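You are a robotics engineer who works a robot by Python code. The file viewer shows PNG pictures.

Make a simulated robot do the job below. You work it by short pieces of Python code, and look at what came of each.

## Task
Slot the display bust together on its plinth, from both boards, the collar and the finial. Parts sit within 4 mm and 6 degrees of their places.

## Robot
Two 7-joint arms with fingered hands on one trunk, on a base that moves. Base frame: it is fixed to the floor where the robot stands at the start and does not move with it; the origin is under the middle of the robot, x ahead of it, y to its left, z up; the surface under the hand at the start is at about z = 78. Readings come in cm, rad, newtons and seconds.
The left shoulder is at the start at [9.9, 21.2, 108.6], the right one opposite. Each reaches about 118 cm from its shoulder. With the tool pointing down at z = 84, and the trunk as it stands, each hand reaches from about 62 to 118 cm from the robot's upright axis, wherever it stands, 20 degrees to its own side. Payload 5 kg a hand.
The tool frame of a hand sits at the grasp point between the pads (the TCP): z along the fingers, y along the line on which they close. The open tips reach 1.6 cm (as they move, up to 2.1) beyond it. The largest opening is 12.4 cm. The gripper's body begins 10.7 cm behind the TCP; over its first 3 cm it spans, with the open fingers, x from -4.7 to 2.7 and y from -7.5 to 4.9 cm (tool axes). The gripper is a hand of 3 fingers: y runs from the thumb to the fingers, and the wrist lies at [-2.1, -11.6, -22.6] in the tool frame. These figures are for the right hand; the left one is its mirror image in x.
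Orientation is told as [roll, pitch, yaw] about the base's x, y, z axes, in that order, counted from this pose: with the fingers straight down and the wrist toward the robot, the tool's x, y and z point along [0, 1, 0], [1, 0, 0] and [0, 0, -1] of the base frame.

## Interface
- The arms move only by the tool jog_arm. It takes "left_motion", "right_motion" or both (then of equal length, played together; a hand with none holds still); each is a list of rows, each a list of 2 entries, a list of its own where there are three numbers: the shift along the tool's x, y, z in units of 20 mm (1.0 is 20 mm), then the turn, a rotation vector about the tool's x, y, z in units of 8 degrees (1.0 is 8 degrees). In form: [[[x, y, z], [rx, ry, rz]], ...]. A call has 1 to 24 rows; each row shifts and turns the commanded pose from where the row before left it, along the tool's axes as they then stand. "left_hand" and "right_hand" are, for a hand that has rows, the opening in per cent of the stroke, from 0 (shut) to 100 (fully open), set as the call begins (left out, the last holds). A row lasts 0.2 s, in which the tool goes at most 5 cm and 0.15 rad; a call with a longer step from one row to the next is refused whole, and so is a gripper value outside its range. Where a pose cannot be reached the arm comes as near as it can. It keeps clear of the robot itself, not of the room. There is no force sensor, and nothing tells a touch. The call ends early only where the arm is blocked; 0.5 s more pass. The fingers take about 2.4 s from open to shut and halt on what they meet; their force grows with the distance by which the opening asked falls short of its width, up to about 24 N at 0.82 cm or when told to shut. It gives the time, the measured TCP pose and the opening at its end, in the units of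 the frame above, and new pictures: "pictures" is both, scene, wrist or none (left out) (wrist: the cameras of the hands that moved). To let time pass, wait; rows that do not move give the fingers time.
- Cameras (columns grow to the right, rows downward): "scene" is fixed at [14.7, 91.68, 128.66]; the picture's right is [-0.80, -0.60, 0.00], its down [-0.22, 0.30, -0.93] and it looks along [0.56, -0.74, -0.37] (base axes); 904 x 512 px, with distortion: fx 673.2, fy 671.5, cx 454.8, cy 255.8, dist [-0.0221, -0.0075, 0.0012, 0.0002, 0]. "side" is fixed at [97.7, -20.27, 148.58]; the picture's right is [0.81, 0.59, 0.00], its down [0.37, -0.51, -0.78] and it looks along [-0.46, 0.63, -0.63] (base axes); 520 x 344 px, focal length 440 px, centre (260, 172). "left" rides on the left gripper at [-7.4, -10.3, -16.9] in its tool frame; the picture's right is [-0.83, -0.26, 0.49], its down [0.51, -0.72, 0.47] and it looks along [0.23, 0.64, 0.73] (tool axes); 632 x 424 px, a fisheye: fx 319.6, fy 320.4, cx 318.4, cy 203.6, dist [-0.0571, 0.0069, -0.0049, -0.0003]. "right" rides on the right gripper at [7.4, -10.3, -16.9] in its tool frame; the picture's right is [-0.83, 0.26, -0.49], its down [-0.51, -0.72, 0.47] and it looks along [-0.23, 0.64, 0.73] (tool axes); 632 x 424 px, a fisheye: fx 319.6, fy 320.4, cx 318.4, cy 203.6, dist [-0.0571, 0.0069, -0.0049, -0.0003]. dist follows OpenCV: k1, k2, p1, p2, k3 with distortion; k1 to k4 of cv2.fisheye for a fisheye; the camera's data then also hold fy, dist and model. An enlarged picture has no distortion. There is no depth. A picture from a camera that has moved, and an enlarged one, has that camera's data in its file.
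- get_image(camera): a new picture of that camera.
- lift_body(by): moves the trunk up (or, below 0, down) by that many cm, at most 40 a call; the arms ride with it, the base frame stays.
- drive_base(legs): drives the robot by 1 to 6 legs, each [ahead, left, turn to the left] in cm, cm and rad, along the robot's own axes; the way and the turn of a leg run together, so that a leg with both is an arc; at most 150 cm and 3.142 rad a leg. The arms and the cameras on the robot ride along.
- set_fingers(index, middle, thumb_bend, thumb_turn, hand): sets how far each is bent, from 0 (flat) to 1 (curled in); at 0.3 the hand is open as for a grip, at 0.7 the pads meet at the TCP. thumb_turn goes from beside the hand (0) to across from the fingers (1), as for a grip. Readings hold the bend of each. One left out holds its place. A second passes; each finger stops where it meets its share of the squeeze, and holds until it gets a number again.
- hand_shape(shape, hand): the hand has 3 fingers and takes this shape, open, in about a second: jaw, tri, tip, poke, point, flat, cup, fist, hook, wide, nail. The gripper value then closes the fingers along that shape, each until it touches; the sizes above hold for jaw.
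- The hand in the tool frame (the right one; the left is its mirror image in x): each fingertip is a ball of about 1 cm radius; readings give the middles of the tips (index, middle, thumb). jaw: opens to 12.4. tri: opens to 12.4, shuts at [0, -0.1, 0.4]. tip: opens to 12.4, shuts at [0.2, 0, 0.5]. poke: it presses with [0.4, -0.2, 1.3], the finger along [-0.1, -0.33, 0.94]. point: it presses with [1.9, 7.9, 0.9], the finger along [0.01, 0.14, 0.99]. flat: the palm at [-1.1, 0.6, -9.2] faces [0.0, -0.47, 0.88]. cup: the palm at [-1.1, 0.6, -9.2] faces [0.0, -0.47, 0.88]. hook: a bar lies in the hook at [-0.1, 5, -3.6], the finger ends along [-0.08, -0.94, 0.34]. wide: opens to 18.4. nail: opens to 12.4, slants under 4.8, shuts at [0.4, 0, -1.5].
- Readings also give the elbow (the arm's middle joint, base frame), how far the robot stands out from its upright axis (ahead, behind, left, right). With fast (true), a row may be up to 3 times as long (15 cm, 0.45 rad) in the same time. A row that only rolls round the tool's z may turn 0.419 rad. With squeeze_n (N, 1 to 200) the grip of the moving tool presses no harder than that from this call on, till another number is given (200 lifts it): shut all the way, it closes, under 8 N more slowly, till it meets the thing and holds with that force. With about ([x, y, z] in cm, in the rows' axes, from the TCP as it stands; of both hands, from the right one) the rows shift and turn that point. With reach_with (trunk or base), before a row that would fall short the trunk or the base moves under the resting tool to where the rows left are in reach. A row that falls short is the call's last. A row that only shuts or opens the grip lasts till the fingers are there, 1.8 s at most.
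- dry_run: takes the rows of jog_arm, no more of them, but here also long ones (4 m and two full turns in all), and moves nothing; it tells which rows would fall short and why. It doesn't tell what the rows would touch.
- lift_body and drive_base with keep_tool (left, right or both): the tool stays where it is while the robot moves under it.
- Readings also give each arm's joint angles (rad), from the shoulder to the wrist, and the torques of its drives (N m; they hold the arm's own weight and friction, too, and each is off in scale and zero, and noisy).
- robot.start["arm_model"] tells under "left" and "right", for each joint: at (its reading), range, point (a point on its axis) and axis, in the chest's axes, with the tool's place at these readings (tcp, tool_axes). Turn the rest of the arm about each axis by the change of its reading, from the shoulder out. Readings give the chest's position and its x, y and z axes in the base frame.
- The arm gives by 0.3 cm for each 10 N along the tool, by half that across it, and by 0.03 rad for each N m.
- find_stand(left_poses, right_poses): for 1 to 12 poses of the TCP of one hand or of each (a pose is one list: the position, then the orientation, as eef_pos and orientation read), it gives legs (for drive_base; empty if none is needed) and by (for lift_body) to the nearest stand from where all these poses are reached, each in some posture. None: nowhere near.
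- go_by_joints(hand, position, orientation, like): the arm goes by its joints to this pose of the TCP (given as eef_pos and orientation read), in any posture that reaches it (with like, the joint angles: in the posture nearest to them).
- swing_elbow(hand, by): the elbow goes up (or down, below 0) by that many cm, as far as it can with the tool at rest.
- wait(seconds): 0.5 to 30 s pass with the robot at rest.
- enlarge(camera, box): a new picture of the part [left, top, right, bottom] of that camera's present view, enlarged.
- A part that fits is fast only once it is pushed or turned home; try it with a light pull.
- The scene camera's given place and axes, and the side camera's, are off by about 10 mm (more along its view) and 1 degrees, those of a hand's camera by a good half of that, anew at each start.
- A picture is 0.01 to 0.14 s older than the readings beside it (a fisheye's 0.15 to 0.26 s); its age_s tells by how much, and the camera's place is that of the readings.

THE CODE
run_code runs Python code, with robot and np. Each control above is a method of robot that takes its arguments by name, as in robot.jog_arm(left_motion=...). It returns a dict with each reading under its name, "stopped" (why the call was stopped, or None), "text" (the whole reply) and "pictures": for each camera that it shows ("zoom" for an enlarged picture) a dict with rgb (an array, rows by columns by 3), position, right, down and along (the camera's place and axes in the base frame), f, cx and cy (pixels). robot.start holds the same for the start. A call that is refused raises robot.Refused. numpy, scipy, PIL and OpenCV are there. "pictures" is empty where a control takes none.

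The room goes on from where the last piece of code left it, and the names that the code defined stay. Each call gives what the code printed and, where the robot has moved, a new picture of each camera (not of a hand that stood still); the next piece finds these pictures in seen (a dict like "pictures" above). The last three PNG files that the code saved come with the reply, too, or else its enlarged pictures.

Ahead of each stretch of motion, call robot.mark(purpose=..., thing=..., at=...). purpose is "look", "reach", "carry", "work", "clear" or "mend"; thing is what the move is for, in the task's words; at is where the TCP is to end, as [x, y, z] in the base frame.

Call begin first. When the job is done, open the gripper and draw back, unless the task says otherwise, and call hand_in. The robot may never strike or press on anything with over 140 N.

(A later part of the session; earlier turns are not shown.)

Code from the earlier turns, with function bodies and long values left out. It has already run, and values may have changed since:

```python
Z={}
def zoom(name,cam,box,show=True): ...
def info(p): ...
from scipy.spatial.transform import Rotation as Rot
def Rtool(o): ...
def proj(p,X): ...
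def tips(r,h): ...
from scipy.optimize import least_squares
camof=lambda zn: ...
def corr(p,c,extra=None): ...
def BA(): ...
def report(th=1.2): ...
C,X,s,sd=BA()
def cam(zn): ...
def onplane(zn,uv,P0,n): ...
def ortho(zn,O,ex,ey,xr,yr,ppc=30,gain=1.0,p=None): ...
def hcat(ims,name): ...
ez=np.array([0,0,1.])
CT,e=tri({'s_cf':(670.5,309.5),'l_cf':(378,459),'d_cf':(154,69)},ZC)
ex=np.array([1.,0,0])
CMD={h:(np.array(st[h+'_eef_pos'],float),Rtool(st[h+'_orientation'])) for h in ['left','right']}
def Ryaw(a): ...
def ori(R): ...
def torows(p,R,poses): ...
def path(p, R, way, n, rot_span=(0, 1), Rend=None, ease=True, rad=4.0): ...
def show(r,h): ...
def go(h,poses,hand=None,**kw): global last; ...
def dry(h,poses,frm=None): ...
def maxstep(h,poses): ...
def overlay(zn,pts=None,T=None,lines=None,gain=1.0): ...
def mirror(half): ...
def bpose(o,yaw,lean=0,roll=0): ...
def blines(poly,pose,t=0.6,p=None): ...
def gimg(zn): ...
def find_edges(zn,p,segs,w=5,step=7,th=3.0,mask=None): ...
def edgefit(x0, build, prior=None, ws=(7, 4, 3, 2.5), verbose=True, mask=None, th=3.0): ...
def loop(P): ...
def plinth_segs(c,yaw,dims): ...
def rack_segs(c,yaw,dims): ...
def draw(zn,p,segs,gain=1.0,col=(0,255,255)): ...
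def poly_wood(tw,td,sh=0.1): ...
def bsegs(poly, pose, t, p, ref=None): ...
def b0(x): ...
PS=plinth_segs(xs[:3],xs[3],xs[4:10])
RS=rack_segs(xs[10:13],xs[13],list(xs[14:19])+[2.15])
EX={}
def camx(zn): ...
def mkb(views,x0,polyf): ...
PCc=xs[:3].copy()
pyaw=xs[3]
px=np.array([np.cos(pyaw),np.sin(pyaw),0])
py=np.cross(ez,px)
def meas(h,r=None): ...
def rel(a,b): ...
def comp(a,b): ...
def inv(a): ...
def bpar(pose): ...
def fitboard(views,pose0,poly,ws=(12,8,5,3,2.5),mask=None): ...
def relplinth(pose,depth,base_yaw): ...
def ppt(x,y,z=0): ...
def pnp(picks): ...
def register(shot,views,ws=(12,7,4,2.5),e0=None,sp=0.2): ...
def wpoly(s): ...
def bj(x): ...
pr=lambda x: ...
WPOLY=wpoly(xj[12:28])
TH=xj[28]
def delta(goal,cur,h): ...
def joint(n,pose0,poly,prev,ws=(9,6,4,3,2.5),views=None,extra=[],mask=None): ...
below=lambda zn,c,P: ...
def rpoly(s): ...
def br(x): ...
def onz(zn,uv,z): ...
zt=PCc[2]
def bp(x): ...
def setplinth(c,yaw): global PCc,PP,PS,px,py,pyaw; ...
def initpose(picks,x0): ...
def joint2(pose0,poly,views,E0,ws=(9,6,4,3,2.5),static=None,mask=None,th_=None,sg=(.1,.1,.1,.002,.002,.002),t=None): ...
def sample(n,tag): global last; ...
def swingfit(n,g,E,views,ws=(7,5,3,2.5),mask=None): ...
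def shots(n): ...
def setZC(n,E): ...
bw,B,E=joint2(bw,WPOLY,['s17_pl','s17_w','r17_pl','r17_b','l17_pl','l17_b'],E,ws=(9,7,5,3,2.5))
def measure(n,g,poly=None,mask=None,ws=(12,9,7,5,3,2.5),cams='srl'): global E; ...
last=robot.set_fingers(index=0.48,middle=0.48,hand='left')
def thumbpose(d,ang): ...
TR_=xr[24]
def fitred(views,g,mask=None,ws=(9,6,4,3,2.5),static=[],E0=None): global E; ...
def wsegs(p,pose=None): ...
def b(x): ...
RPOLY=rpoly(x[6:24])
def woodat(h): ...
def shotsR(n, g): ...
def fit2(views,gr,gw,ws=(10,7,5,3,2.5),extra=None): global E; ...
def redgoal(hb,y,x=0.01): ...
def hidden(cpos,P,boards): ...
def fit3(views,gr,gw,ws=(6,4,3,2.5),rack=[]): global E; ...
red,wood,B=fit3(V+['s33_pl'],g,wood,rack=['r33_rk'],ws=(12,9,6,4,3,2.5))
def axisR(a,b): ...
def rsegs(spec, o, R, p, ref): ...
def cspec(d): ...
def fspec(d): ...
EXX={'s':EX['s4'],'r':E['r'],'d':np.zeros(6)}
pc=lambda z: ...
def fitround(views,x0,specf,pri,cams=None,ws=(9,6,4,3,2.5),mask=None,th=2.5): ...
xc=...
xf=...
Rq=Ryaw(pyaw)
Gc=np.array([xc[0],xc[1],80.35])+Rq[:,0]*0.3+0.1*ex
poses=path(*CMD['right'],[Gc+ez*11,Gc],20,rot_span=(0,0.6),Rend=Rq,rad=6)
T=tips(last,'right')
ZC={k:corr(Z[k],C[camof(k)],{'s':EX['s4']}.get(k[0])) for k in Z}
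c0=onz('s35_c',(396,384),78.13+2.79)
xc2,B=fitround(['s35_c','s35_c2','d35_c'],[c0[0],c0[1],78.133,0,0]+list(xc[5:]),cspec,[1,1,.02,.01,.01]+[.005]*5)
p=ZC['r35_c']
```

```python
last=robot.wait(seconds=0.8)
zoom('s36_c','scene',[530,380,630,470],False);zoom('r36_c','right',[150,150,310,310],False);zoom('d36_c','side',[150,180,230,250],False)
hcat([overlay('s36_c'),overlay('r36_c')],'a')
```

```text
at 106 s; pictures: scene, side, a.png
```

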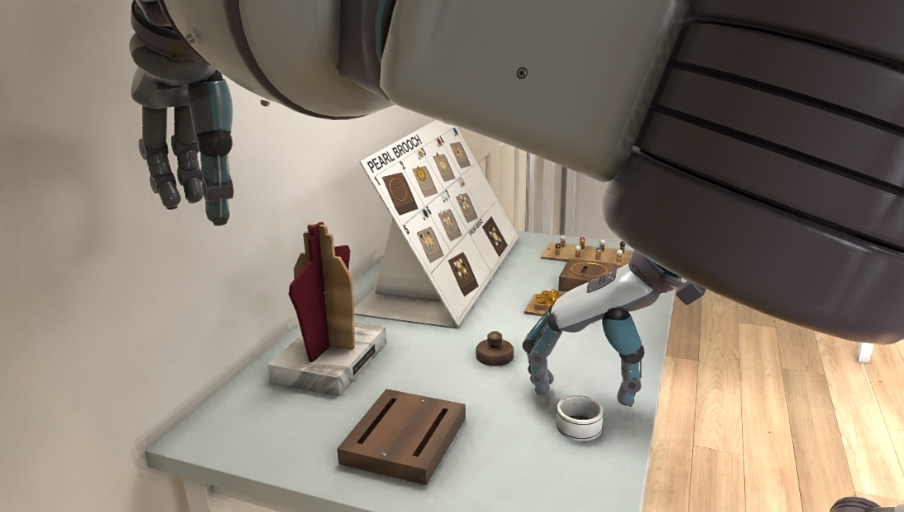

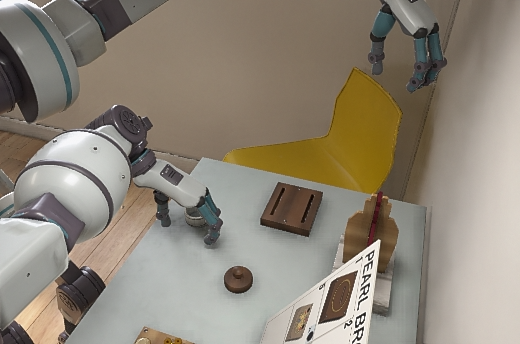

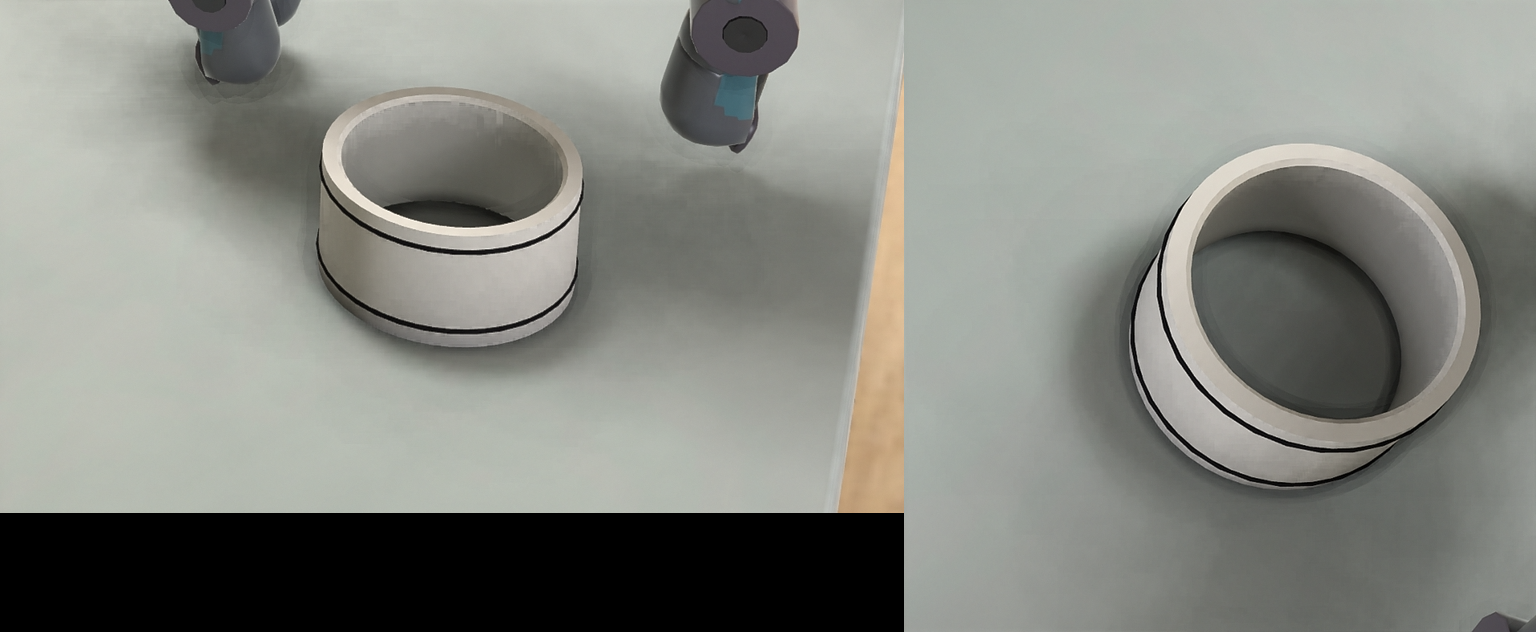

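```python
xc2,B=fitround(['s36_c','d36_c'],xc2,cspec,[1,1,.02,.01,.01]+[.005]*5);print(xc2)
p=cam('r36_c');S=rsegs(cspec(xc[5:]),xc2[:3],np.eye(3),p,(xc2[:3],np.eye(3)))
ZC['r36_c']=p
print('collar top centre by hand camera',onz('r36_c',(1323-904,296),80.93))
zoom('r36_t','right',[265,150,400,390],False);zoom('r36_rk','right',[160,0,330,115],False)
hcat([draw('r36_c',p,S),overlay('r36_t',None,tips(last,'right')),draw('r36_rk',cam('r36_rk'),RS)],'a')
print(info(Z['r36_c']),C['right'])
```

```text
{'s36_c': (163, 0.14, 0.98), 'd36_c': (34, 0.4, 0.88)}
[44.902 28.504 78.151 -0.001  0.003  2.734  2.352  2.788  2.674  0.   ]
collar top centre by hand camera [44.456 28.303 80.93 ]
{'position': array([34.94, 27.48, 97.26]), 'right': array([ 0.501, -0.711,  0.494]), 'down': array([-0.533, -0.703, -0.471]), 'along': array([ 0.682, -0.027, -0.731]), 'f': 1054.1, 'cx': 659.6, 'cy': 208.5, 'age_s': 0.224, 'rgb': (632, 632, 3)} [ 0.028  0.477  1.214 -0.005  0.    -0.011]
at 106 s; pictures: a.png
```

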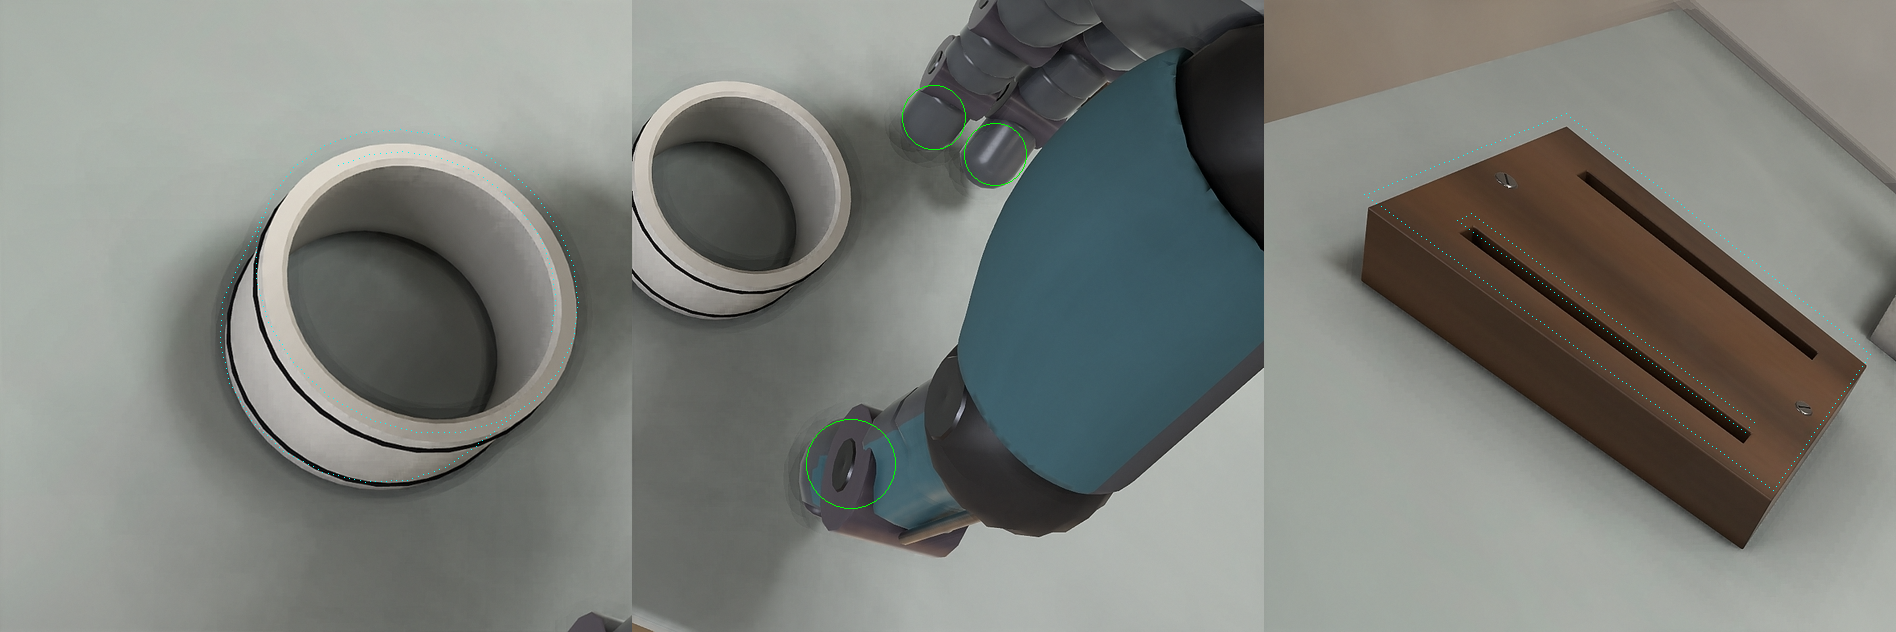

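```python
p0,Rc=CMD['right']
tp=p0+Rc[:,0]*5.45+Rc[:,1]*(-0.55)
poses=path(p0,Rc,[tp],8);dry('right',poses)
robot.mark(purpose='reach',thing='collar',at=list(map(float,tp)))
r=go('right',poses)
zoom('s37_c','scene',[530,365,640,455],False);zoom('r37_t','right',[245,150,400,390],False)
T=tips(last,'right')
hcat([overlay('s37_c',None,T),overlay('r37_t',None,T)],'a')
xc3,B=fitround(['s37_c'],xc2,cspec,[1,1,.01,.001,.001]+[.005]*5);print(xc3[:3],'in tool',Rtool(last['right_orientation']).T@(xc3[:3]-last['right_eef_pos']))
```

```text
every row is in reach
right fingertips at the last pose, as now bent (base frame): [[49.6, 31.0, 79.9], [50.3, 28.8, 79.9], [39.8, 27.0, 80.1]]
t 107.7 stopped None right pos [44.85, 28.7, 80.44] ori [-0.004, 0.002, 0.311] gap 8.26 tips [[0.83, 5.2, 0.53], [-1.55, 5.21, 0.48], [0.07, -5.27, 0.38]]
  cmd [44.767 28.563 80.35 ] [0.    0.    0.311] err [0.083 0.137 0.09 ] rot [-0.004  0.001 -0.   ] chest [8.03, -0.01, 110.46]
  joints [2.126, -0.058, -1.677, 2.126, -2.3, 1.717, -1.293] torq [29.11, -5.06, 21.13, 3.21, -1.5, -0.08, 0.41] elbow [57.35, -14.76, 105.72]
{'s37_c': (161, 0.15, 0.96)}
[44.905 28.505 78.151] in tool [-0.193 -0.003  2.29 ]
at 108 s; pictures: scene, right, side, a.png
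```

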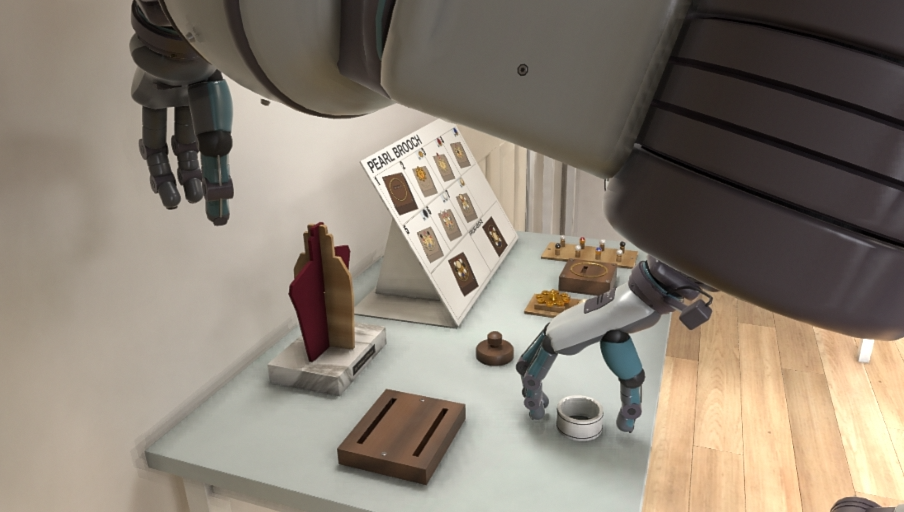

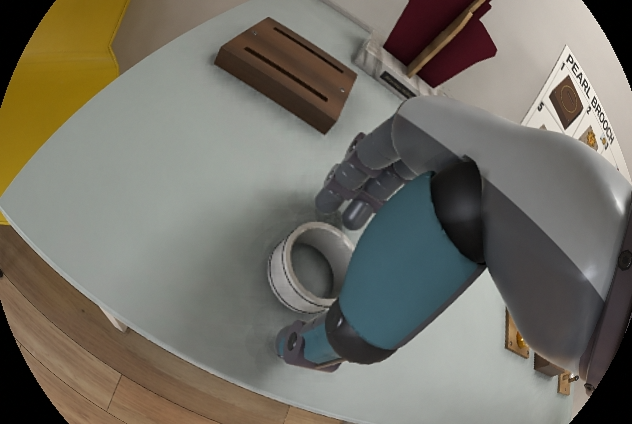

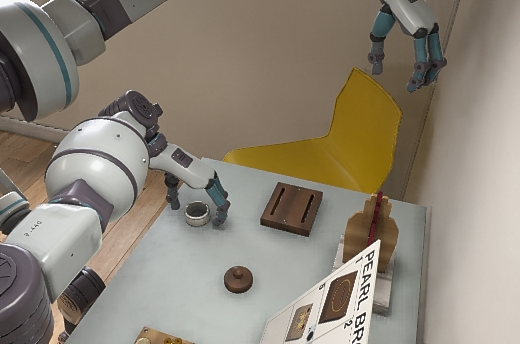

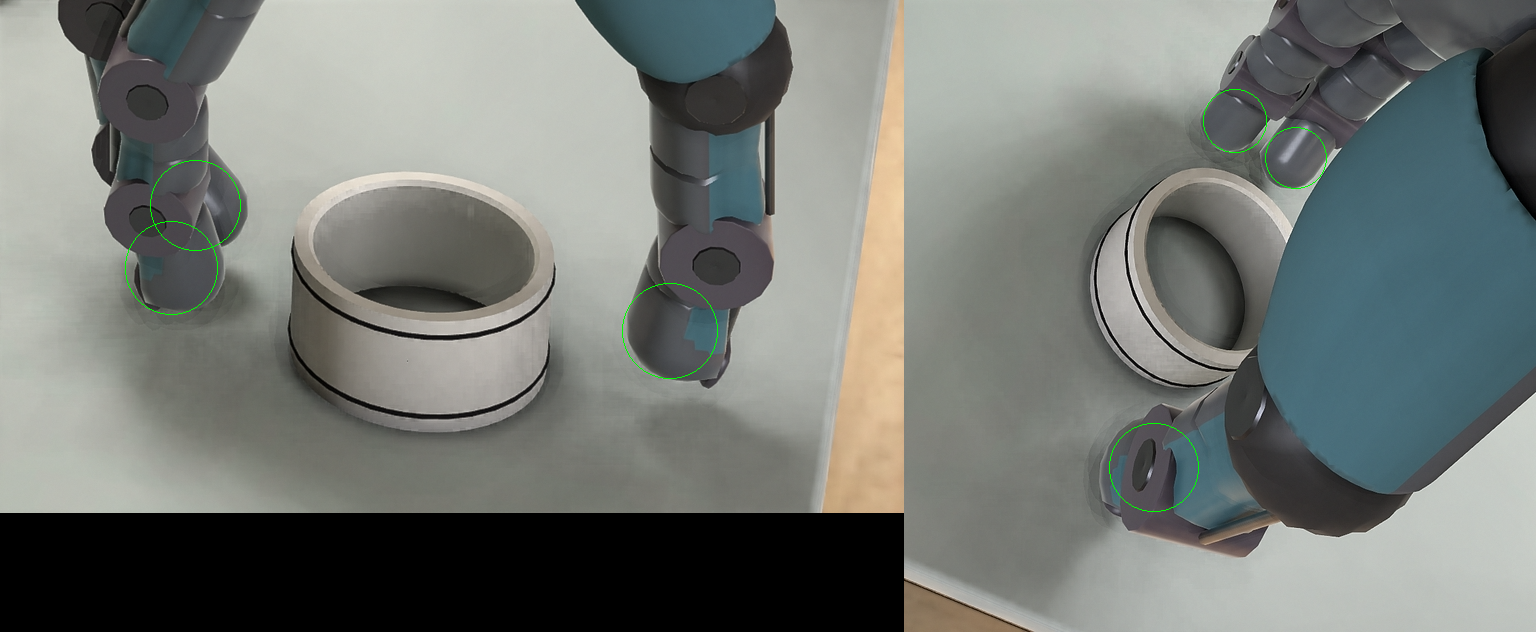

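```python
robot.mark(purpose='reach',thing='collar',at=list(map(float,CMD['right'][0])))
r=go('right',[CMD['right']],hand=0,squeeze_n=9)
zoom('s38_c','scene',[545,378,620,445],False);zoom('r38_t','right',[255,190,370,330],False);zoom('d38_c','side',[170,185,230,240],False)
T=tips(last,'right')
xc3,B=fitround(['s38_c','d38_c'],xc3,cspec,[1,1,.1,.05,.05]+[.005]*5,ws=(16,10,6,4,3,2.5));print(xc3[:5],'in tool',Rtool(last['right_orientation']).T@(xc3[:3]-last['right_eef_pos']))
hcat([draw('s38_c',*B['s38_c']),overlay('r38_t',None,T)],'a')
```

```text
t 109.6 stopped None right pos [44.9, 28.68, 80.45] ori [-0.004, 0.001, 0.311] gap 4.89 tips [[0.81, 3.3, 0.52], [-1.47, 3.27, 0.57], [-0.01, -3.56, 0.31]]
  cmd [44.767 28.563 80.35 ] [0.    0.    0.311] err [0.133 0.117 0.1  ] rot [-0.004 -0.    -0.   ] chest [8.06, -0.02, 110.46]
  joints [2.126, -0.058, -1.677, 2.126, -2.302, 1.717, -1.293] torq [28.95, -5.18, 21.72, 3.27, -1.48, 0.02, 0.41] elbow [57.07, -14.95, 105.31]
{'s38_c': (134, 0.63, 0.76), 'd38_c': (67, 0.49, 0.7)}
[44.764 28.405 78.169 -0.008  0.06 ] in tool [-0.211 -0.211  2.282]
at 110 s; pictures: scene, right, side, a.png
```

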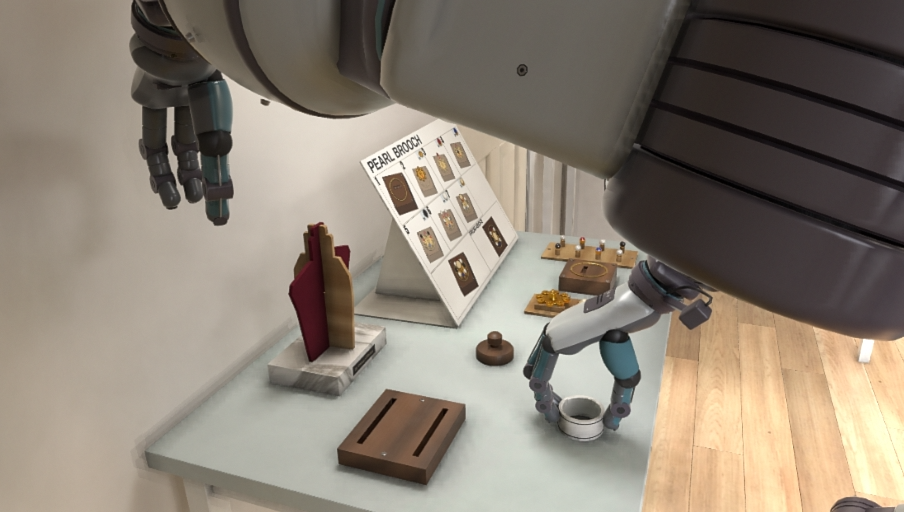

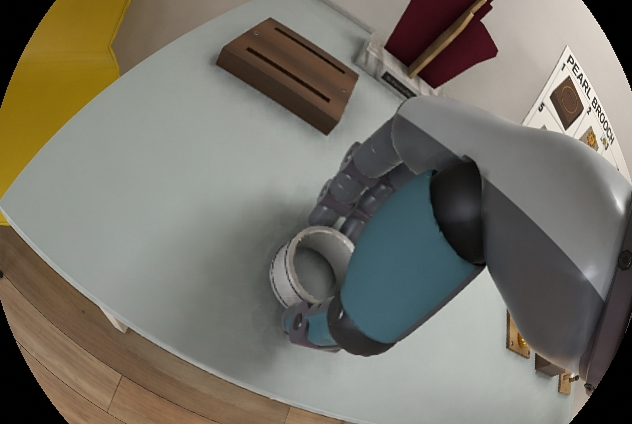

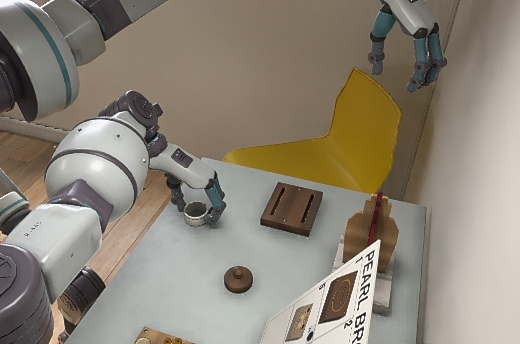

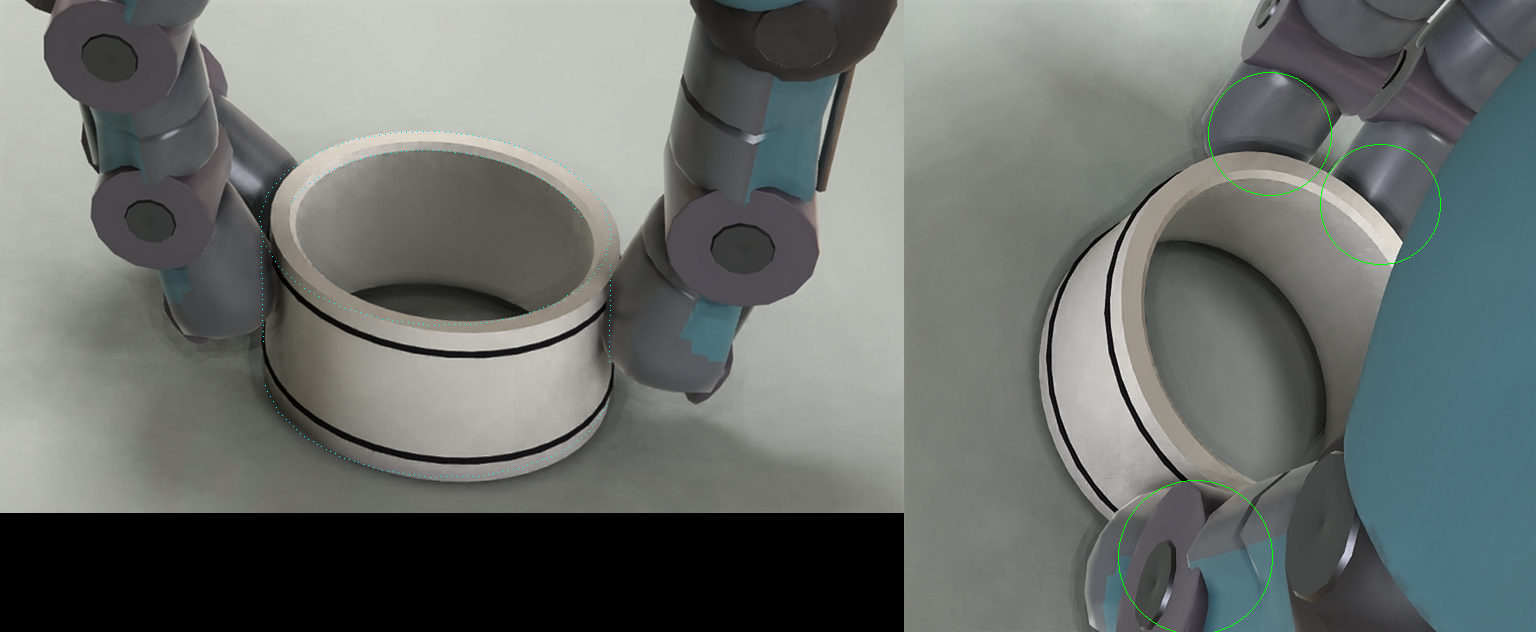

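```python
xc3,B=fitround(['s38_c','d38_c'],np.r_[44.7,28.45,78.15,0,0,xc[5:]],cspec,[1,1,.05,.01,.01]+[.005]*5,ws=(8,6,4,3,2.5));print(xc3[:5])
col=(xc3[:3].copy(),axisR(*xc3[3:5]))
NT=PCc+ez*18.29
goal=(NT+ez*1.2,np.eye(3))
p0,Rc=CMD['right'];tp=p0+goal[0]-col[0]+0.15*ex;print(tp)
poses=path(p0,Rc,[p0+ez*9+ex*1.5,tp-px*11+ez*3.0,tp+ez*2.5-px*1,tp],24,rad=6)
print(maxstep('right',poses));dry('right',poses)
for q,_ in poses: print(np.round([(q-tp)@px,(q-tp)@py,q[2]-tp[2]],1),end=' ')
robot.mark(purpose='carry',thing='collar',at=list(map(float,tp)))
r=go('right',poses)
```

```text
{'s38_c': (213, 0.22, 0.98), 'd38_c': (88, 0.35, 0.91)}
[44.763 28.408 78.161 -0.002 -0.001]
[ 81.423  35.738 102.759]
(np.float64(2.8056576757489227), np.float64(0.0))
every row is in reach
right fingertips at the last pose, as now bent (base frame): [[84.4, 37.6, 102.4], [85.1, 35.4, 102.4], [78.1, 34.7, 102.6]]
[-37.    4.4 -21.6] [-36.8   4.3 -20.5] [-36.6   4.2 -19.1] [-36.2   4.1 -17.4] [-35.5   4.  -15.6] [-34.4   3.8 -13.7] [-32.9   3.5 -11.9] [-31.    3.2 -10.3] [-28.9   2.8  -8.9] [-26.6   2.5  -7.4] [-24.3   2.1  -5.9] [-22.    1.8  -4.3] [-19.7   1.4  -2.8] [-17.4   1.   -1.3] [-15.2   0.7   0.2] [-12.9   0.4   1.4] [-10.5   0.2   2.3] [-8.2  0.   2.7] [-6.   0.   2.8] [-4.1  0.   2.6] [-2.4  0.   2.2] [-1.2 -0.   1.5] [-0.4  0.   0.7] [0. 0. 0.] t 114.9 stopped None right pos [81.38, 35.92, 102.97] ori [-0.002, 0.0, 0.311] gap 4.74 tips [[1.01, 3.22, 0.5], [-1.53, 3.33, 0.53], [0.05, -3.71, 0.41]]
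  cmd [ 81.423  35.738 102.759] [0.    0.    0.311] err [-0.043  0.182  0.211] rot [-0.002 -0.001 -0.   ] chest [8.23, -0.06, 110.05]
  joints [2.438, -0.143, -1.534, 1.126, -1.899, 1.314, -2.124] torq [38.57, 4.51, 19.84, -1.58, -0.91, -0.81, 0.42] elbow [55.15, -10.89, 120.12]
at 115 s; pictures: scene, right, side
```

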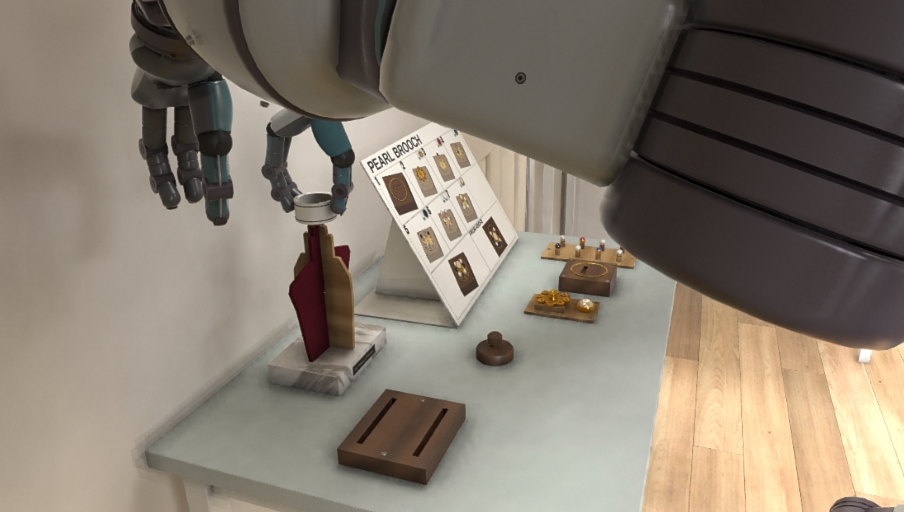

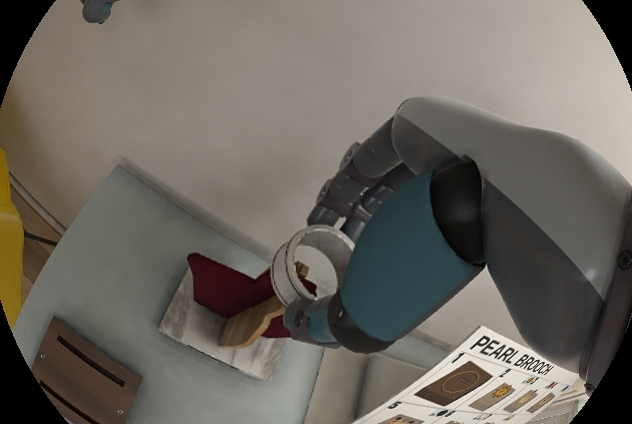

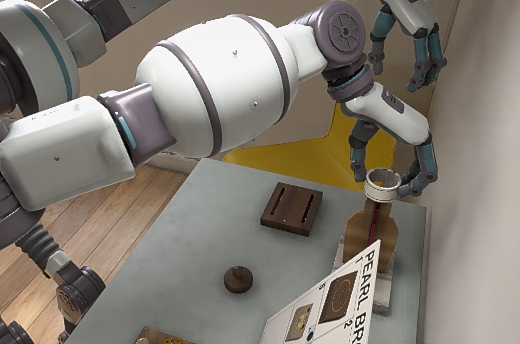

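```python
def shotsN(n):
    zoom(f's{n}_n','scene',[285,180,350,258],False);zoom(f'd{n}_n','side',[352,160,410,222],False)
    zoom(f'l{n}_n','left',[440,70,510,150],False);zoom(f'r{n}_n','right',[235,215,360,330],False)
    zoom(f's{n}_wd','scene',[262,205,392,400],False);zoom(f'l{n}_wd','left',[425,95,530,265],False);zoom(f'r{n}_wd','right',[150,240,300,390],False);zoom(f'd{n}_wd','side',[335,185,410,290],False)
shotsN(39)
hcat([overlay('s39_n',gain=1.2),overlay('d39_n',gain=1.2)],'a');hcat([overlay('l39_n',gain=1.2),overlay('r39_n',gain=1.2),overlay('l39_wd',gain=1.2)],'b')
```

```text
at 115 s; pictures: a.png, b.png
```

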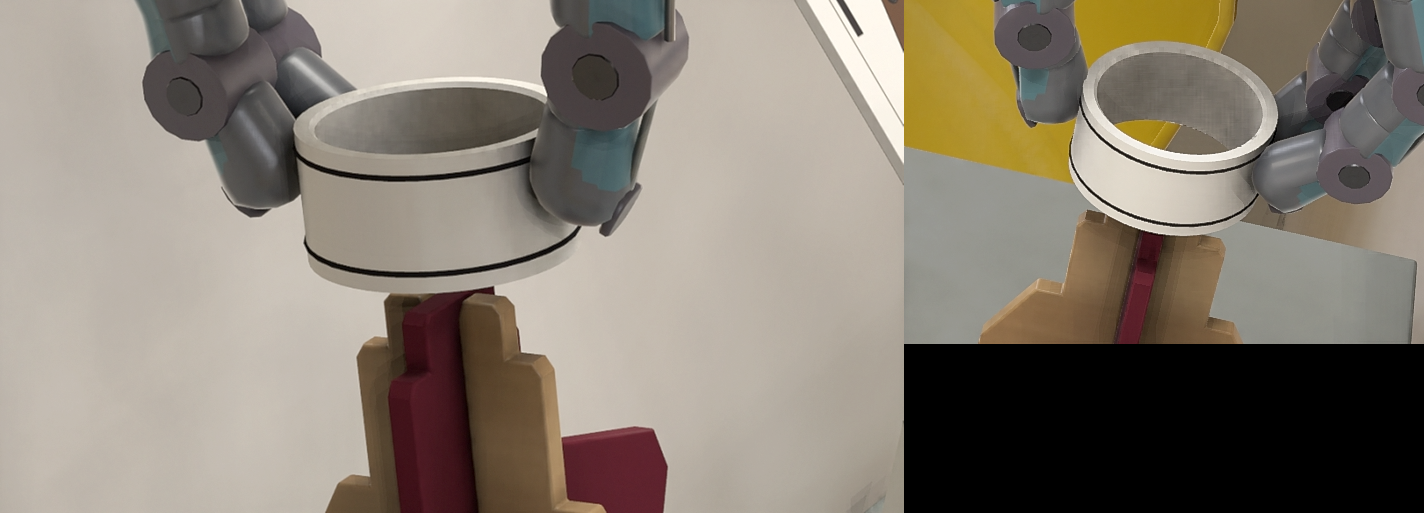

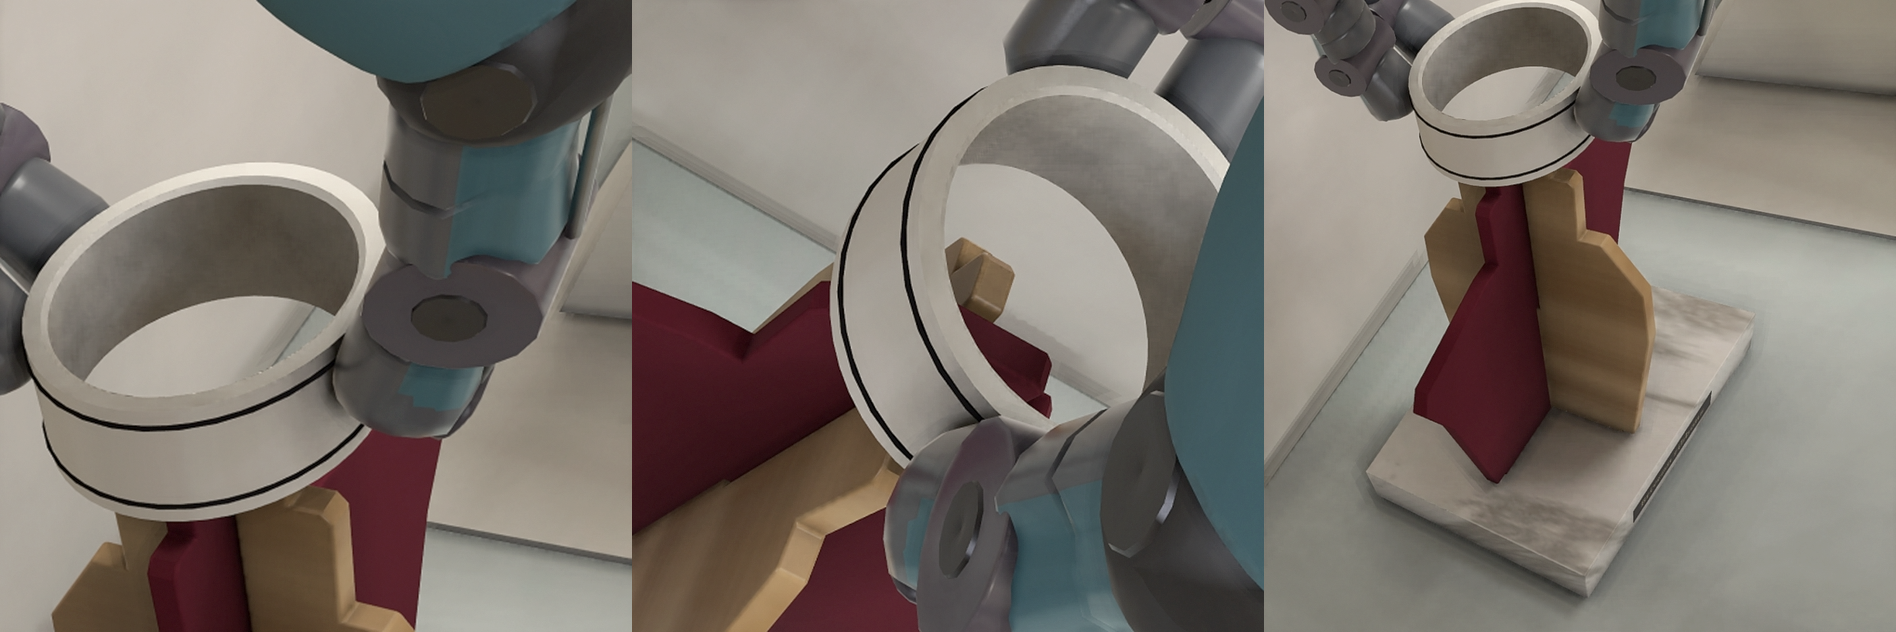

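```python
def regbust(n,cams,ws=(14,10,6,4,3)):
    for k in cams:
        vs=[f'{k}{n}_wd',f'{k}{n}_n'];cp=cam(vs[0])['position']
        mask=lambda zn,c,P:P[2]<zt-0.03 or hidden(cp,P,[(red,RPOLY),(wood,WPOLY)])
        def b(x):
            out={}
            for z in vs:
                p=corr(Z[z],C[camof(z)],x);out[z]=(p,bsegs(RPOLY,red,TR_,cam(z))+bsegs(WPOLY,wood,TH,cam(z))+PS[:4])
            return out
        e0=E[k].copy()
        E[k]=edgefit(e0,b,prior=lambda x:(x-e0)/np.array([.3,.3,.3,.002,.002,.002]),ws=ws,mask=mask,th=2.5);print(k,E[k])
def fitN(views,g,spec,ws=(10,7,5,3,2.5),rocc=2.8,hocc=2.8,tilt=0.05):
    global E,red,wood
    e0=np.r_[E['l'],E['r'],E['d']];cp={z:cam(z)['position'] for z in views};gr,gw=red,wood
    ref=(np.array(g[:3]),axisR(*g[3:5]));nround={}
    def mask(zn,c,P):
        q=ref[1].T@(P-ref[0]);own=(-0.05<q[2]<hocc+2) and (abs(np.hypot(q[0],q[1])-rocc)<0.5 or (q[2]>0 and min(abs((P-PCc)@px),abs((P-PCc)@py))>0.4))
        if own: return False
        if P[2]<zt-0.03 or hidden(cp[zn],P,[(gr,RPOLY),(gw,WPOLY)]): return True
        cc=ref[1].T@(cp[zn]-ref[0])
        for zz in (0,hocc/2,hocc):
            t=(zz-q[2])/(cc[2]-q[2])
            if t>0 and np.hypot(*(q+t*(cc-q))[:2])<rocc+0.1: return True
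        return False
    def b(x):
        pr=bpose(x[5:8],*x[8:11]);pw=bpose(x[11:14],*x[14:17]);EE={'l':x[17:23],'r':x[23:29],'d':x[29:35],'s':EX['s4']};out={}
        for z in views:
            p=corr(Z[z],C[camof(z)],EE[z[0]]);out[z]=(p,rsegs(spec,x[:3],axisR(*x[3:5]),cam(z),ref)+bsegs(RPOLY,pr,TR_,cam(z),gr)+bsegs(WPOLY,pw,TH,cam(z),gw)+(PS[:4] if z[0]!='d' else []))
        return out
    x0=np.r_[g[:5],bpar(gr),bpar(gw),e0]
    sg=np.r_[1,1,1,tilt,tilt,[.05,.05,.02,.01,.005,.005]*2,[.15,.15,.15,.002,.002,.002]*2,.05,.05,.05,.001,.001,.001]
    x=edgefit(x0,b,prior=lambda x:(x-x0)/sg,ws=ws,mask=mask,th=2.5)
    E={'l':x[17:23],'r':x[23:29],'d':x[29:35]};red=bpose(x[5:8],*x[8:11]);wood=bpose(x[11:14],*x[14:17])
    nk=neck(17.5);a=axisR(*x[3:5])[:,2]
    print('neck centre',(nk-PCc)@px,(nk-PCc)@py,'| part bottom vs neck px,py',(x[:3]-nk)@px,(x[:3]-nk)@py,'h',x[2]-zt,'tilt deg px,py',np.degrees(a@px),np.degrees(a@py))
    return x[:5],b(x)
def neck(h):
    w=wood[0]+wood[1][:,2]*h;r_=red[0]+red[1][:,2]*h
    return PCc+px*((w-PCc)@px)+py*((r_-PCc)@py)+ez*h
E['l']=EX['l26'].copy();E['r']=np.zeros(6)
regbust(39,'lr',ws=(20,14,10,6,4,3))
CS=cspec(xc[5:])
g=np.r_[NT+ez*1.35+0.15*py,0,0]
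VN=lambda n,c='sdlr':[f'{k}{n}_{s_}' for k in c for s_ in('n','wd')]
g1,B=fitN(VN(39,'sdl'),g,CS,ws=(16,12,8,5,3,2.5))
hcat([draw(z,*B[z]) for z in ['s39_n','d39_n']],'a')
p=corr(Z['r39_n'],C['right'],E['r']);S=rsegs(CS,g1[:3],axisR(*g1[3:5]),p,(g1[:3],np.eye(3)))+bsegs(RPOLY,red,TR_,p)+bsegs(WPOLY,wood,TH,p)
hcat([draw('l39_n',*B['l39_n']),draw('r39_n',p,S),draw('l39_wd',*B['l39_wd'])],'b')
```

```text
{'l39_wd': (246, 0.27, 0.94), 'l39_n': (115, 0.23, 0.78)}
l [-0.171 -0.137 -0.128  0.001  0.     0.001]
{'r39_wd': (242, 0.2, 0.92), 'r39_n': (161, 0.41, 0.86)}
r [-0.176  0.01   0.098 -0.002 -0.003 -0.002]
{'s39_n': (97, 0.5, 0.77), 's39_wd': (144, 0.25, 0.95), 'd39_n': (129, 0.43, 0.83), 'd39_wd': (132, 0.3, 0.83), 'l39_n': (139, 0.87, 0.58), 'l39_wd': (194, 0.29, 0.82)}
neck centre 0.04055432001884075 -0.03653340427969946 | part bottom vs neck px,py -0.24004415999043532 0.2390299613390497 h 19.521854139022665 tilt deg px,py 3.263328595352805 -2.322657580625055
at 115 s; pictures: a.png, b.png
```

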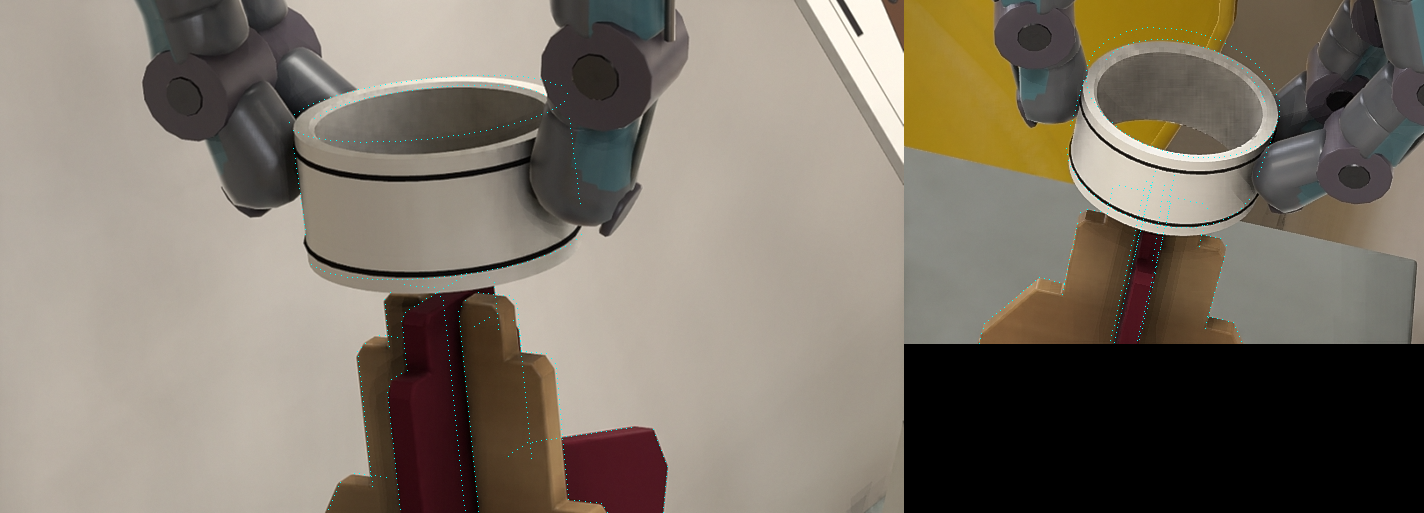

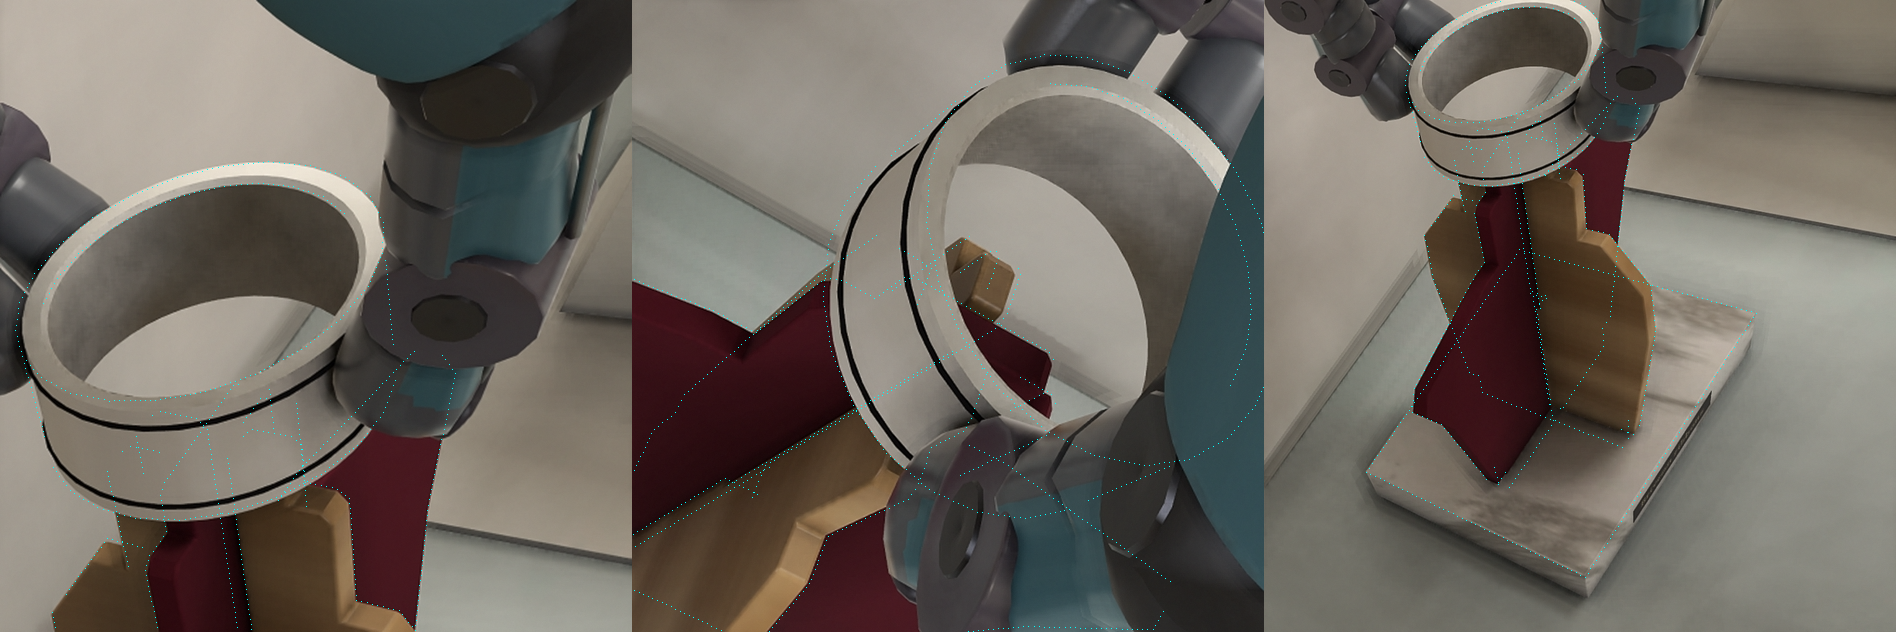

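```python
def camE(z): return corr(Z[z],C[camof(z)],{'s':EX['s4'],**E}[z[0]])
def roundinit(picks,g):
    A=np.linspace(0,2*np.pi,1441)
    def res(x):
        R=axisR(*x[3:5]);o=[]
        for z,r_,h,uv in picks:
            P=x[:3]+np.stack([r_*np.cos(A),r_*np.sin(A),0*A+h],1)@R.T;q=proj(camE(z),P);i=np.argmin(np.linalg.norm(q[:-1]-uv,axis=1));d=q[i+1]-q[i];d/=np.linalg.norm(d)
            o.append((q[i]-uv)@np.array([-d[1],d[0]]))
        return np.r_[o,x[3:5]/0.1]
    s=least_squares(res,g,diff_step=None,x_scale=[1,1,1,.1,.1]);print(s.x,s.fun);return s.x
ro,H=2.734,2.789
g=roundinit([('s39_n',ro,H,(450,77)),('s39_n',ro,0,(430,291)),('s39_n',ro,H,(294,128)),('s39_n',ro,0,(330,281)),('s39_n',ro,0,(560,259)),
('d39_n',ro,H,(256,41)),('d39_n',ro,0,(281,236)),('d39_n',ro,H,(373,118)),('d39_n',ro,H,(180,85)),
('l39_n',ro,H,(250,162)),('l39_n',ro,0,(180,521)),('l39_n',ro,H,(23,330)),('l39_n',ro,H,(100,215)),('r39_n',ro,H,(1060-632,65)),('r39_n',ro,0,(832-632,300))],np.r_[g1[:3],0,0])
CS=cspec(xc[5:])+[('c',2.3,0.1,'far')]
g1,B=fitN(VN(39,'sdlr'),g,cspec(xc[5:]),ws=(4,3,2.5))
hcat([draw(z,*B[z]) for z in ['s39_n','d39_n']],'a');hcat([draw(z,*B[z]) for z in ['l39_n','r39_n']],'b')
```

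```text
[ 81.167  35.489 100.38   -0.018   0.031] [-0.914  0.132 -0.458  0.113  1.405  1.489 -0.601  1.056 -0.173  1.197 -0.624  1.367  0.367 -1.166  0.411 -0.183  0.307]
{'s39_n': (271, 0.24, 0.96), 's39_wd': (255, 0.19, 0.98), 'd39_n': (155, 0.24, 0.92), 'd39_wd': (122, 0.34, 0.89), 'l39_n': (283, 0.29, 0.92), 'l39_wd': (305, 0.18, 0.95), 'r39_n': (231, 0.29, 0.94), 'r39_wd': (258, 0.17, 0.97)}
neck centre 0.03867852988160335 -0.015418085717880007 | part bottom vs neck px,py -0.07192530001254588 0.004761543933634495 h 19.30206486079419 tilt deg px,py -0.20215219899425269 0.30512468477933974
at 115 s; pictures: a.png, b.png
```

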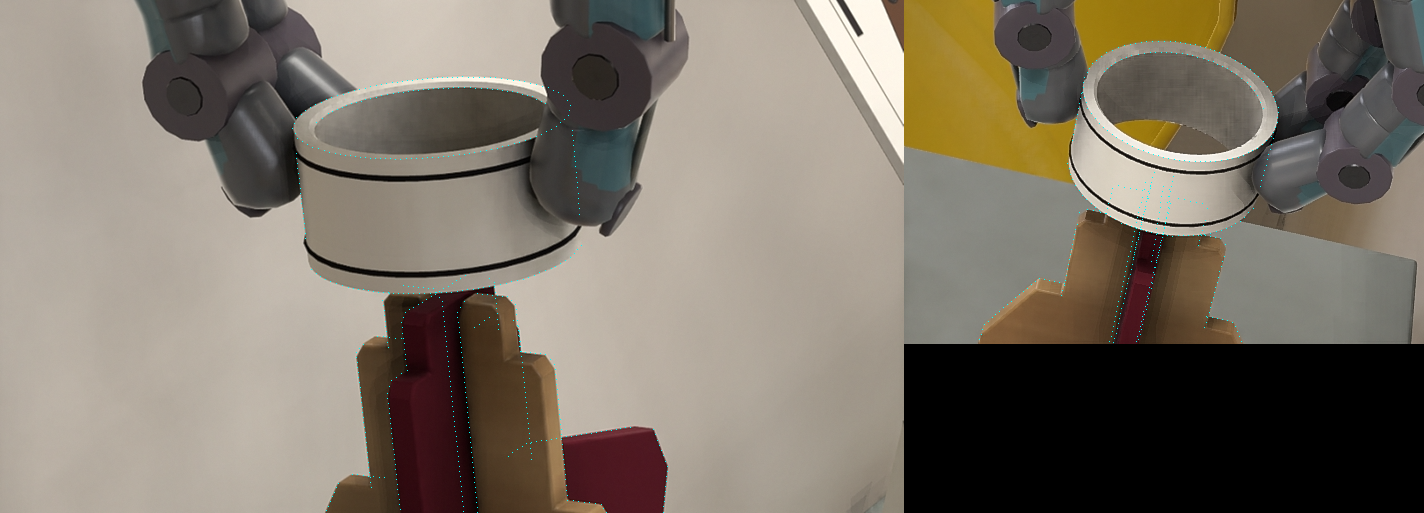

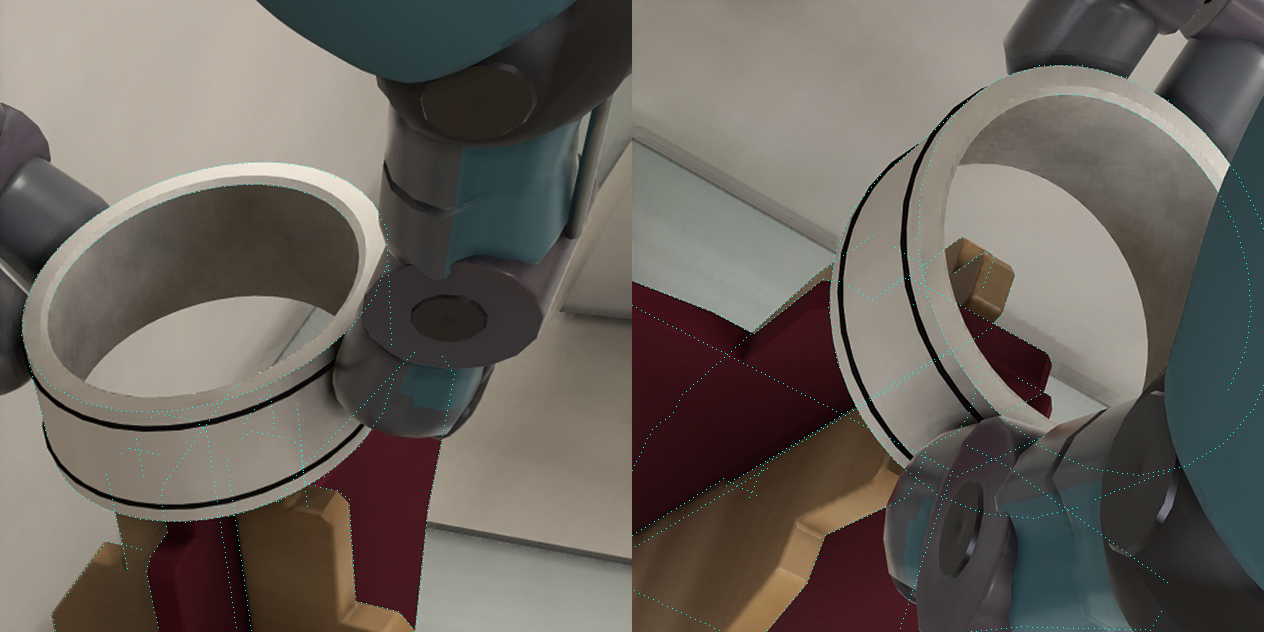

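```python
p0,Rc=CMD['right'];q0=p0+0.08*px+0.02*py
poses=[(q0-ez*d,Rc) for d in [0.2,0.6,1.1,1.6,2.0,2.4,2.9,3.5,4.1,4.6,5.0,5.2,5.3]]
robot.mark(purpose='carry',thing='collar',at=list(map(float,poses[-1][0])))
r=go('right',poses)
def shotsN(n):
    zoom(f's{n}_n','scene',[288,205,353,275],False);zoom(f'd{n}_n','side',[348,172,408,232],False)
    zoom(f'l{n}_n','left',[440,95,510,170],False);zoom(f'r{n}_n','right',[235,215,360,330],False)
    zoom(f's{n}_wd','scene',[262,205,392,400],False);zoom(f'l{n}_wd','left',[425,95,530,265],False);zoom(f'r{n}_wd','right',[120,210,300,390],False);zoom(f'd{n}_wd','side',[335,185,410,290],False)
shotsN(40)
g=np.r_[neck(13.95),0,0]
g1,B=fitN(VN(40,'sdl'),g,cspec(xc[5:]),ws=(7,5,3,2.5))
hcat([draw(z,*B[z]) for z in ['s40_n','d40_n']],'a');hcat([draw('l40_n',*B['l40_n']),overlay('r40_n')],'b')
```

```text
t 117.7 stopped None right pos [81.66, 35.89, 97.66] ori [-0.002, 0.0, 0.311] gap 4.74 tips [[1.01, 3.22, 0.5], [-1.53, 3.33, 0.53], [0.05, -3.71, 0.41]]
  cmd [81.493 35.781 97.459] [0.    0.    0.311] err [0.167 0.109 0.201] rot [-0.002 -0.001 -0.   ] chest [8.23, -0.06, 110.05]
  joints [2.386, -0.134, -1.578, 1.161, -1.946, 1.271, -2.079] torq [38.61, 1.84, 20.3, -1.59, -0.95, -0.78, 0.38] elbow [56.27, -11.2, 117.63]
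{'s40_n': (191, 0.32, 0.86), 's40_wd': (231, 0.26, 0.92), 'd40_n': (136, 0.36, 0.83), 'd40_wd': (136, 0.32, 0.82), 'l40_n': (258, 0.32, 0.84), 'l40_wd': (258, 0.23, 0.91)}
neck centre 0.014376128128964712 0.0006656145590666088 | part bottom vs neck px,py -0.06937695126853696 -0.015020741592999253 h 13.993270995546453 tilt deg px,py 1.3394376611409702 1.377143179990653
at 118 s; pictures: scene, right, side, a.png, b.png
```

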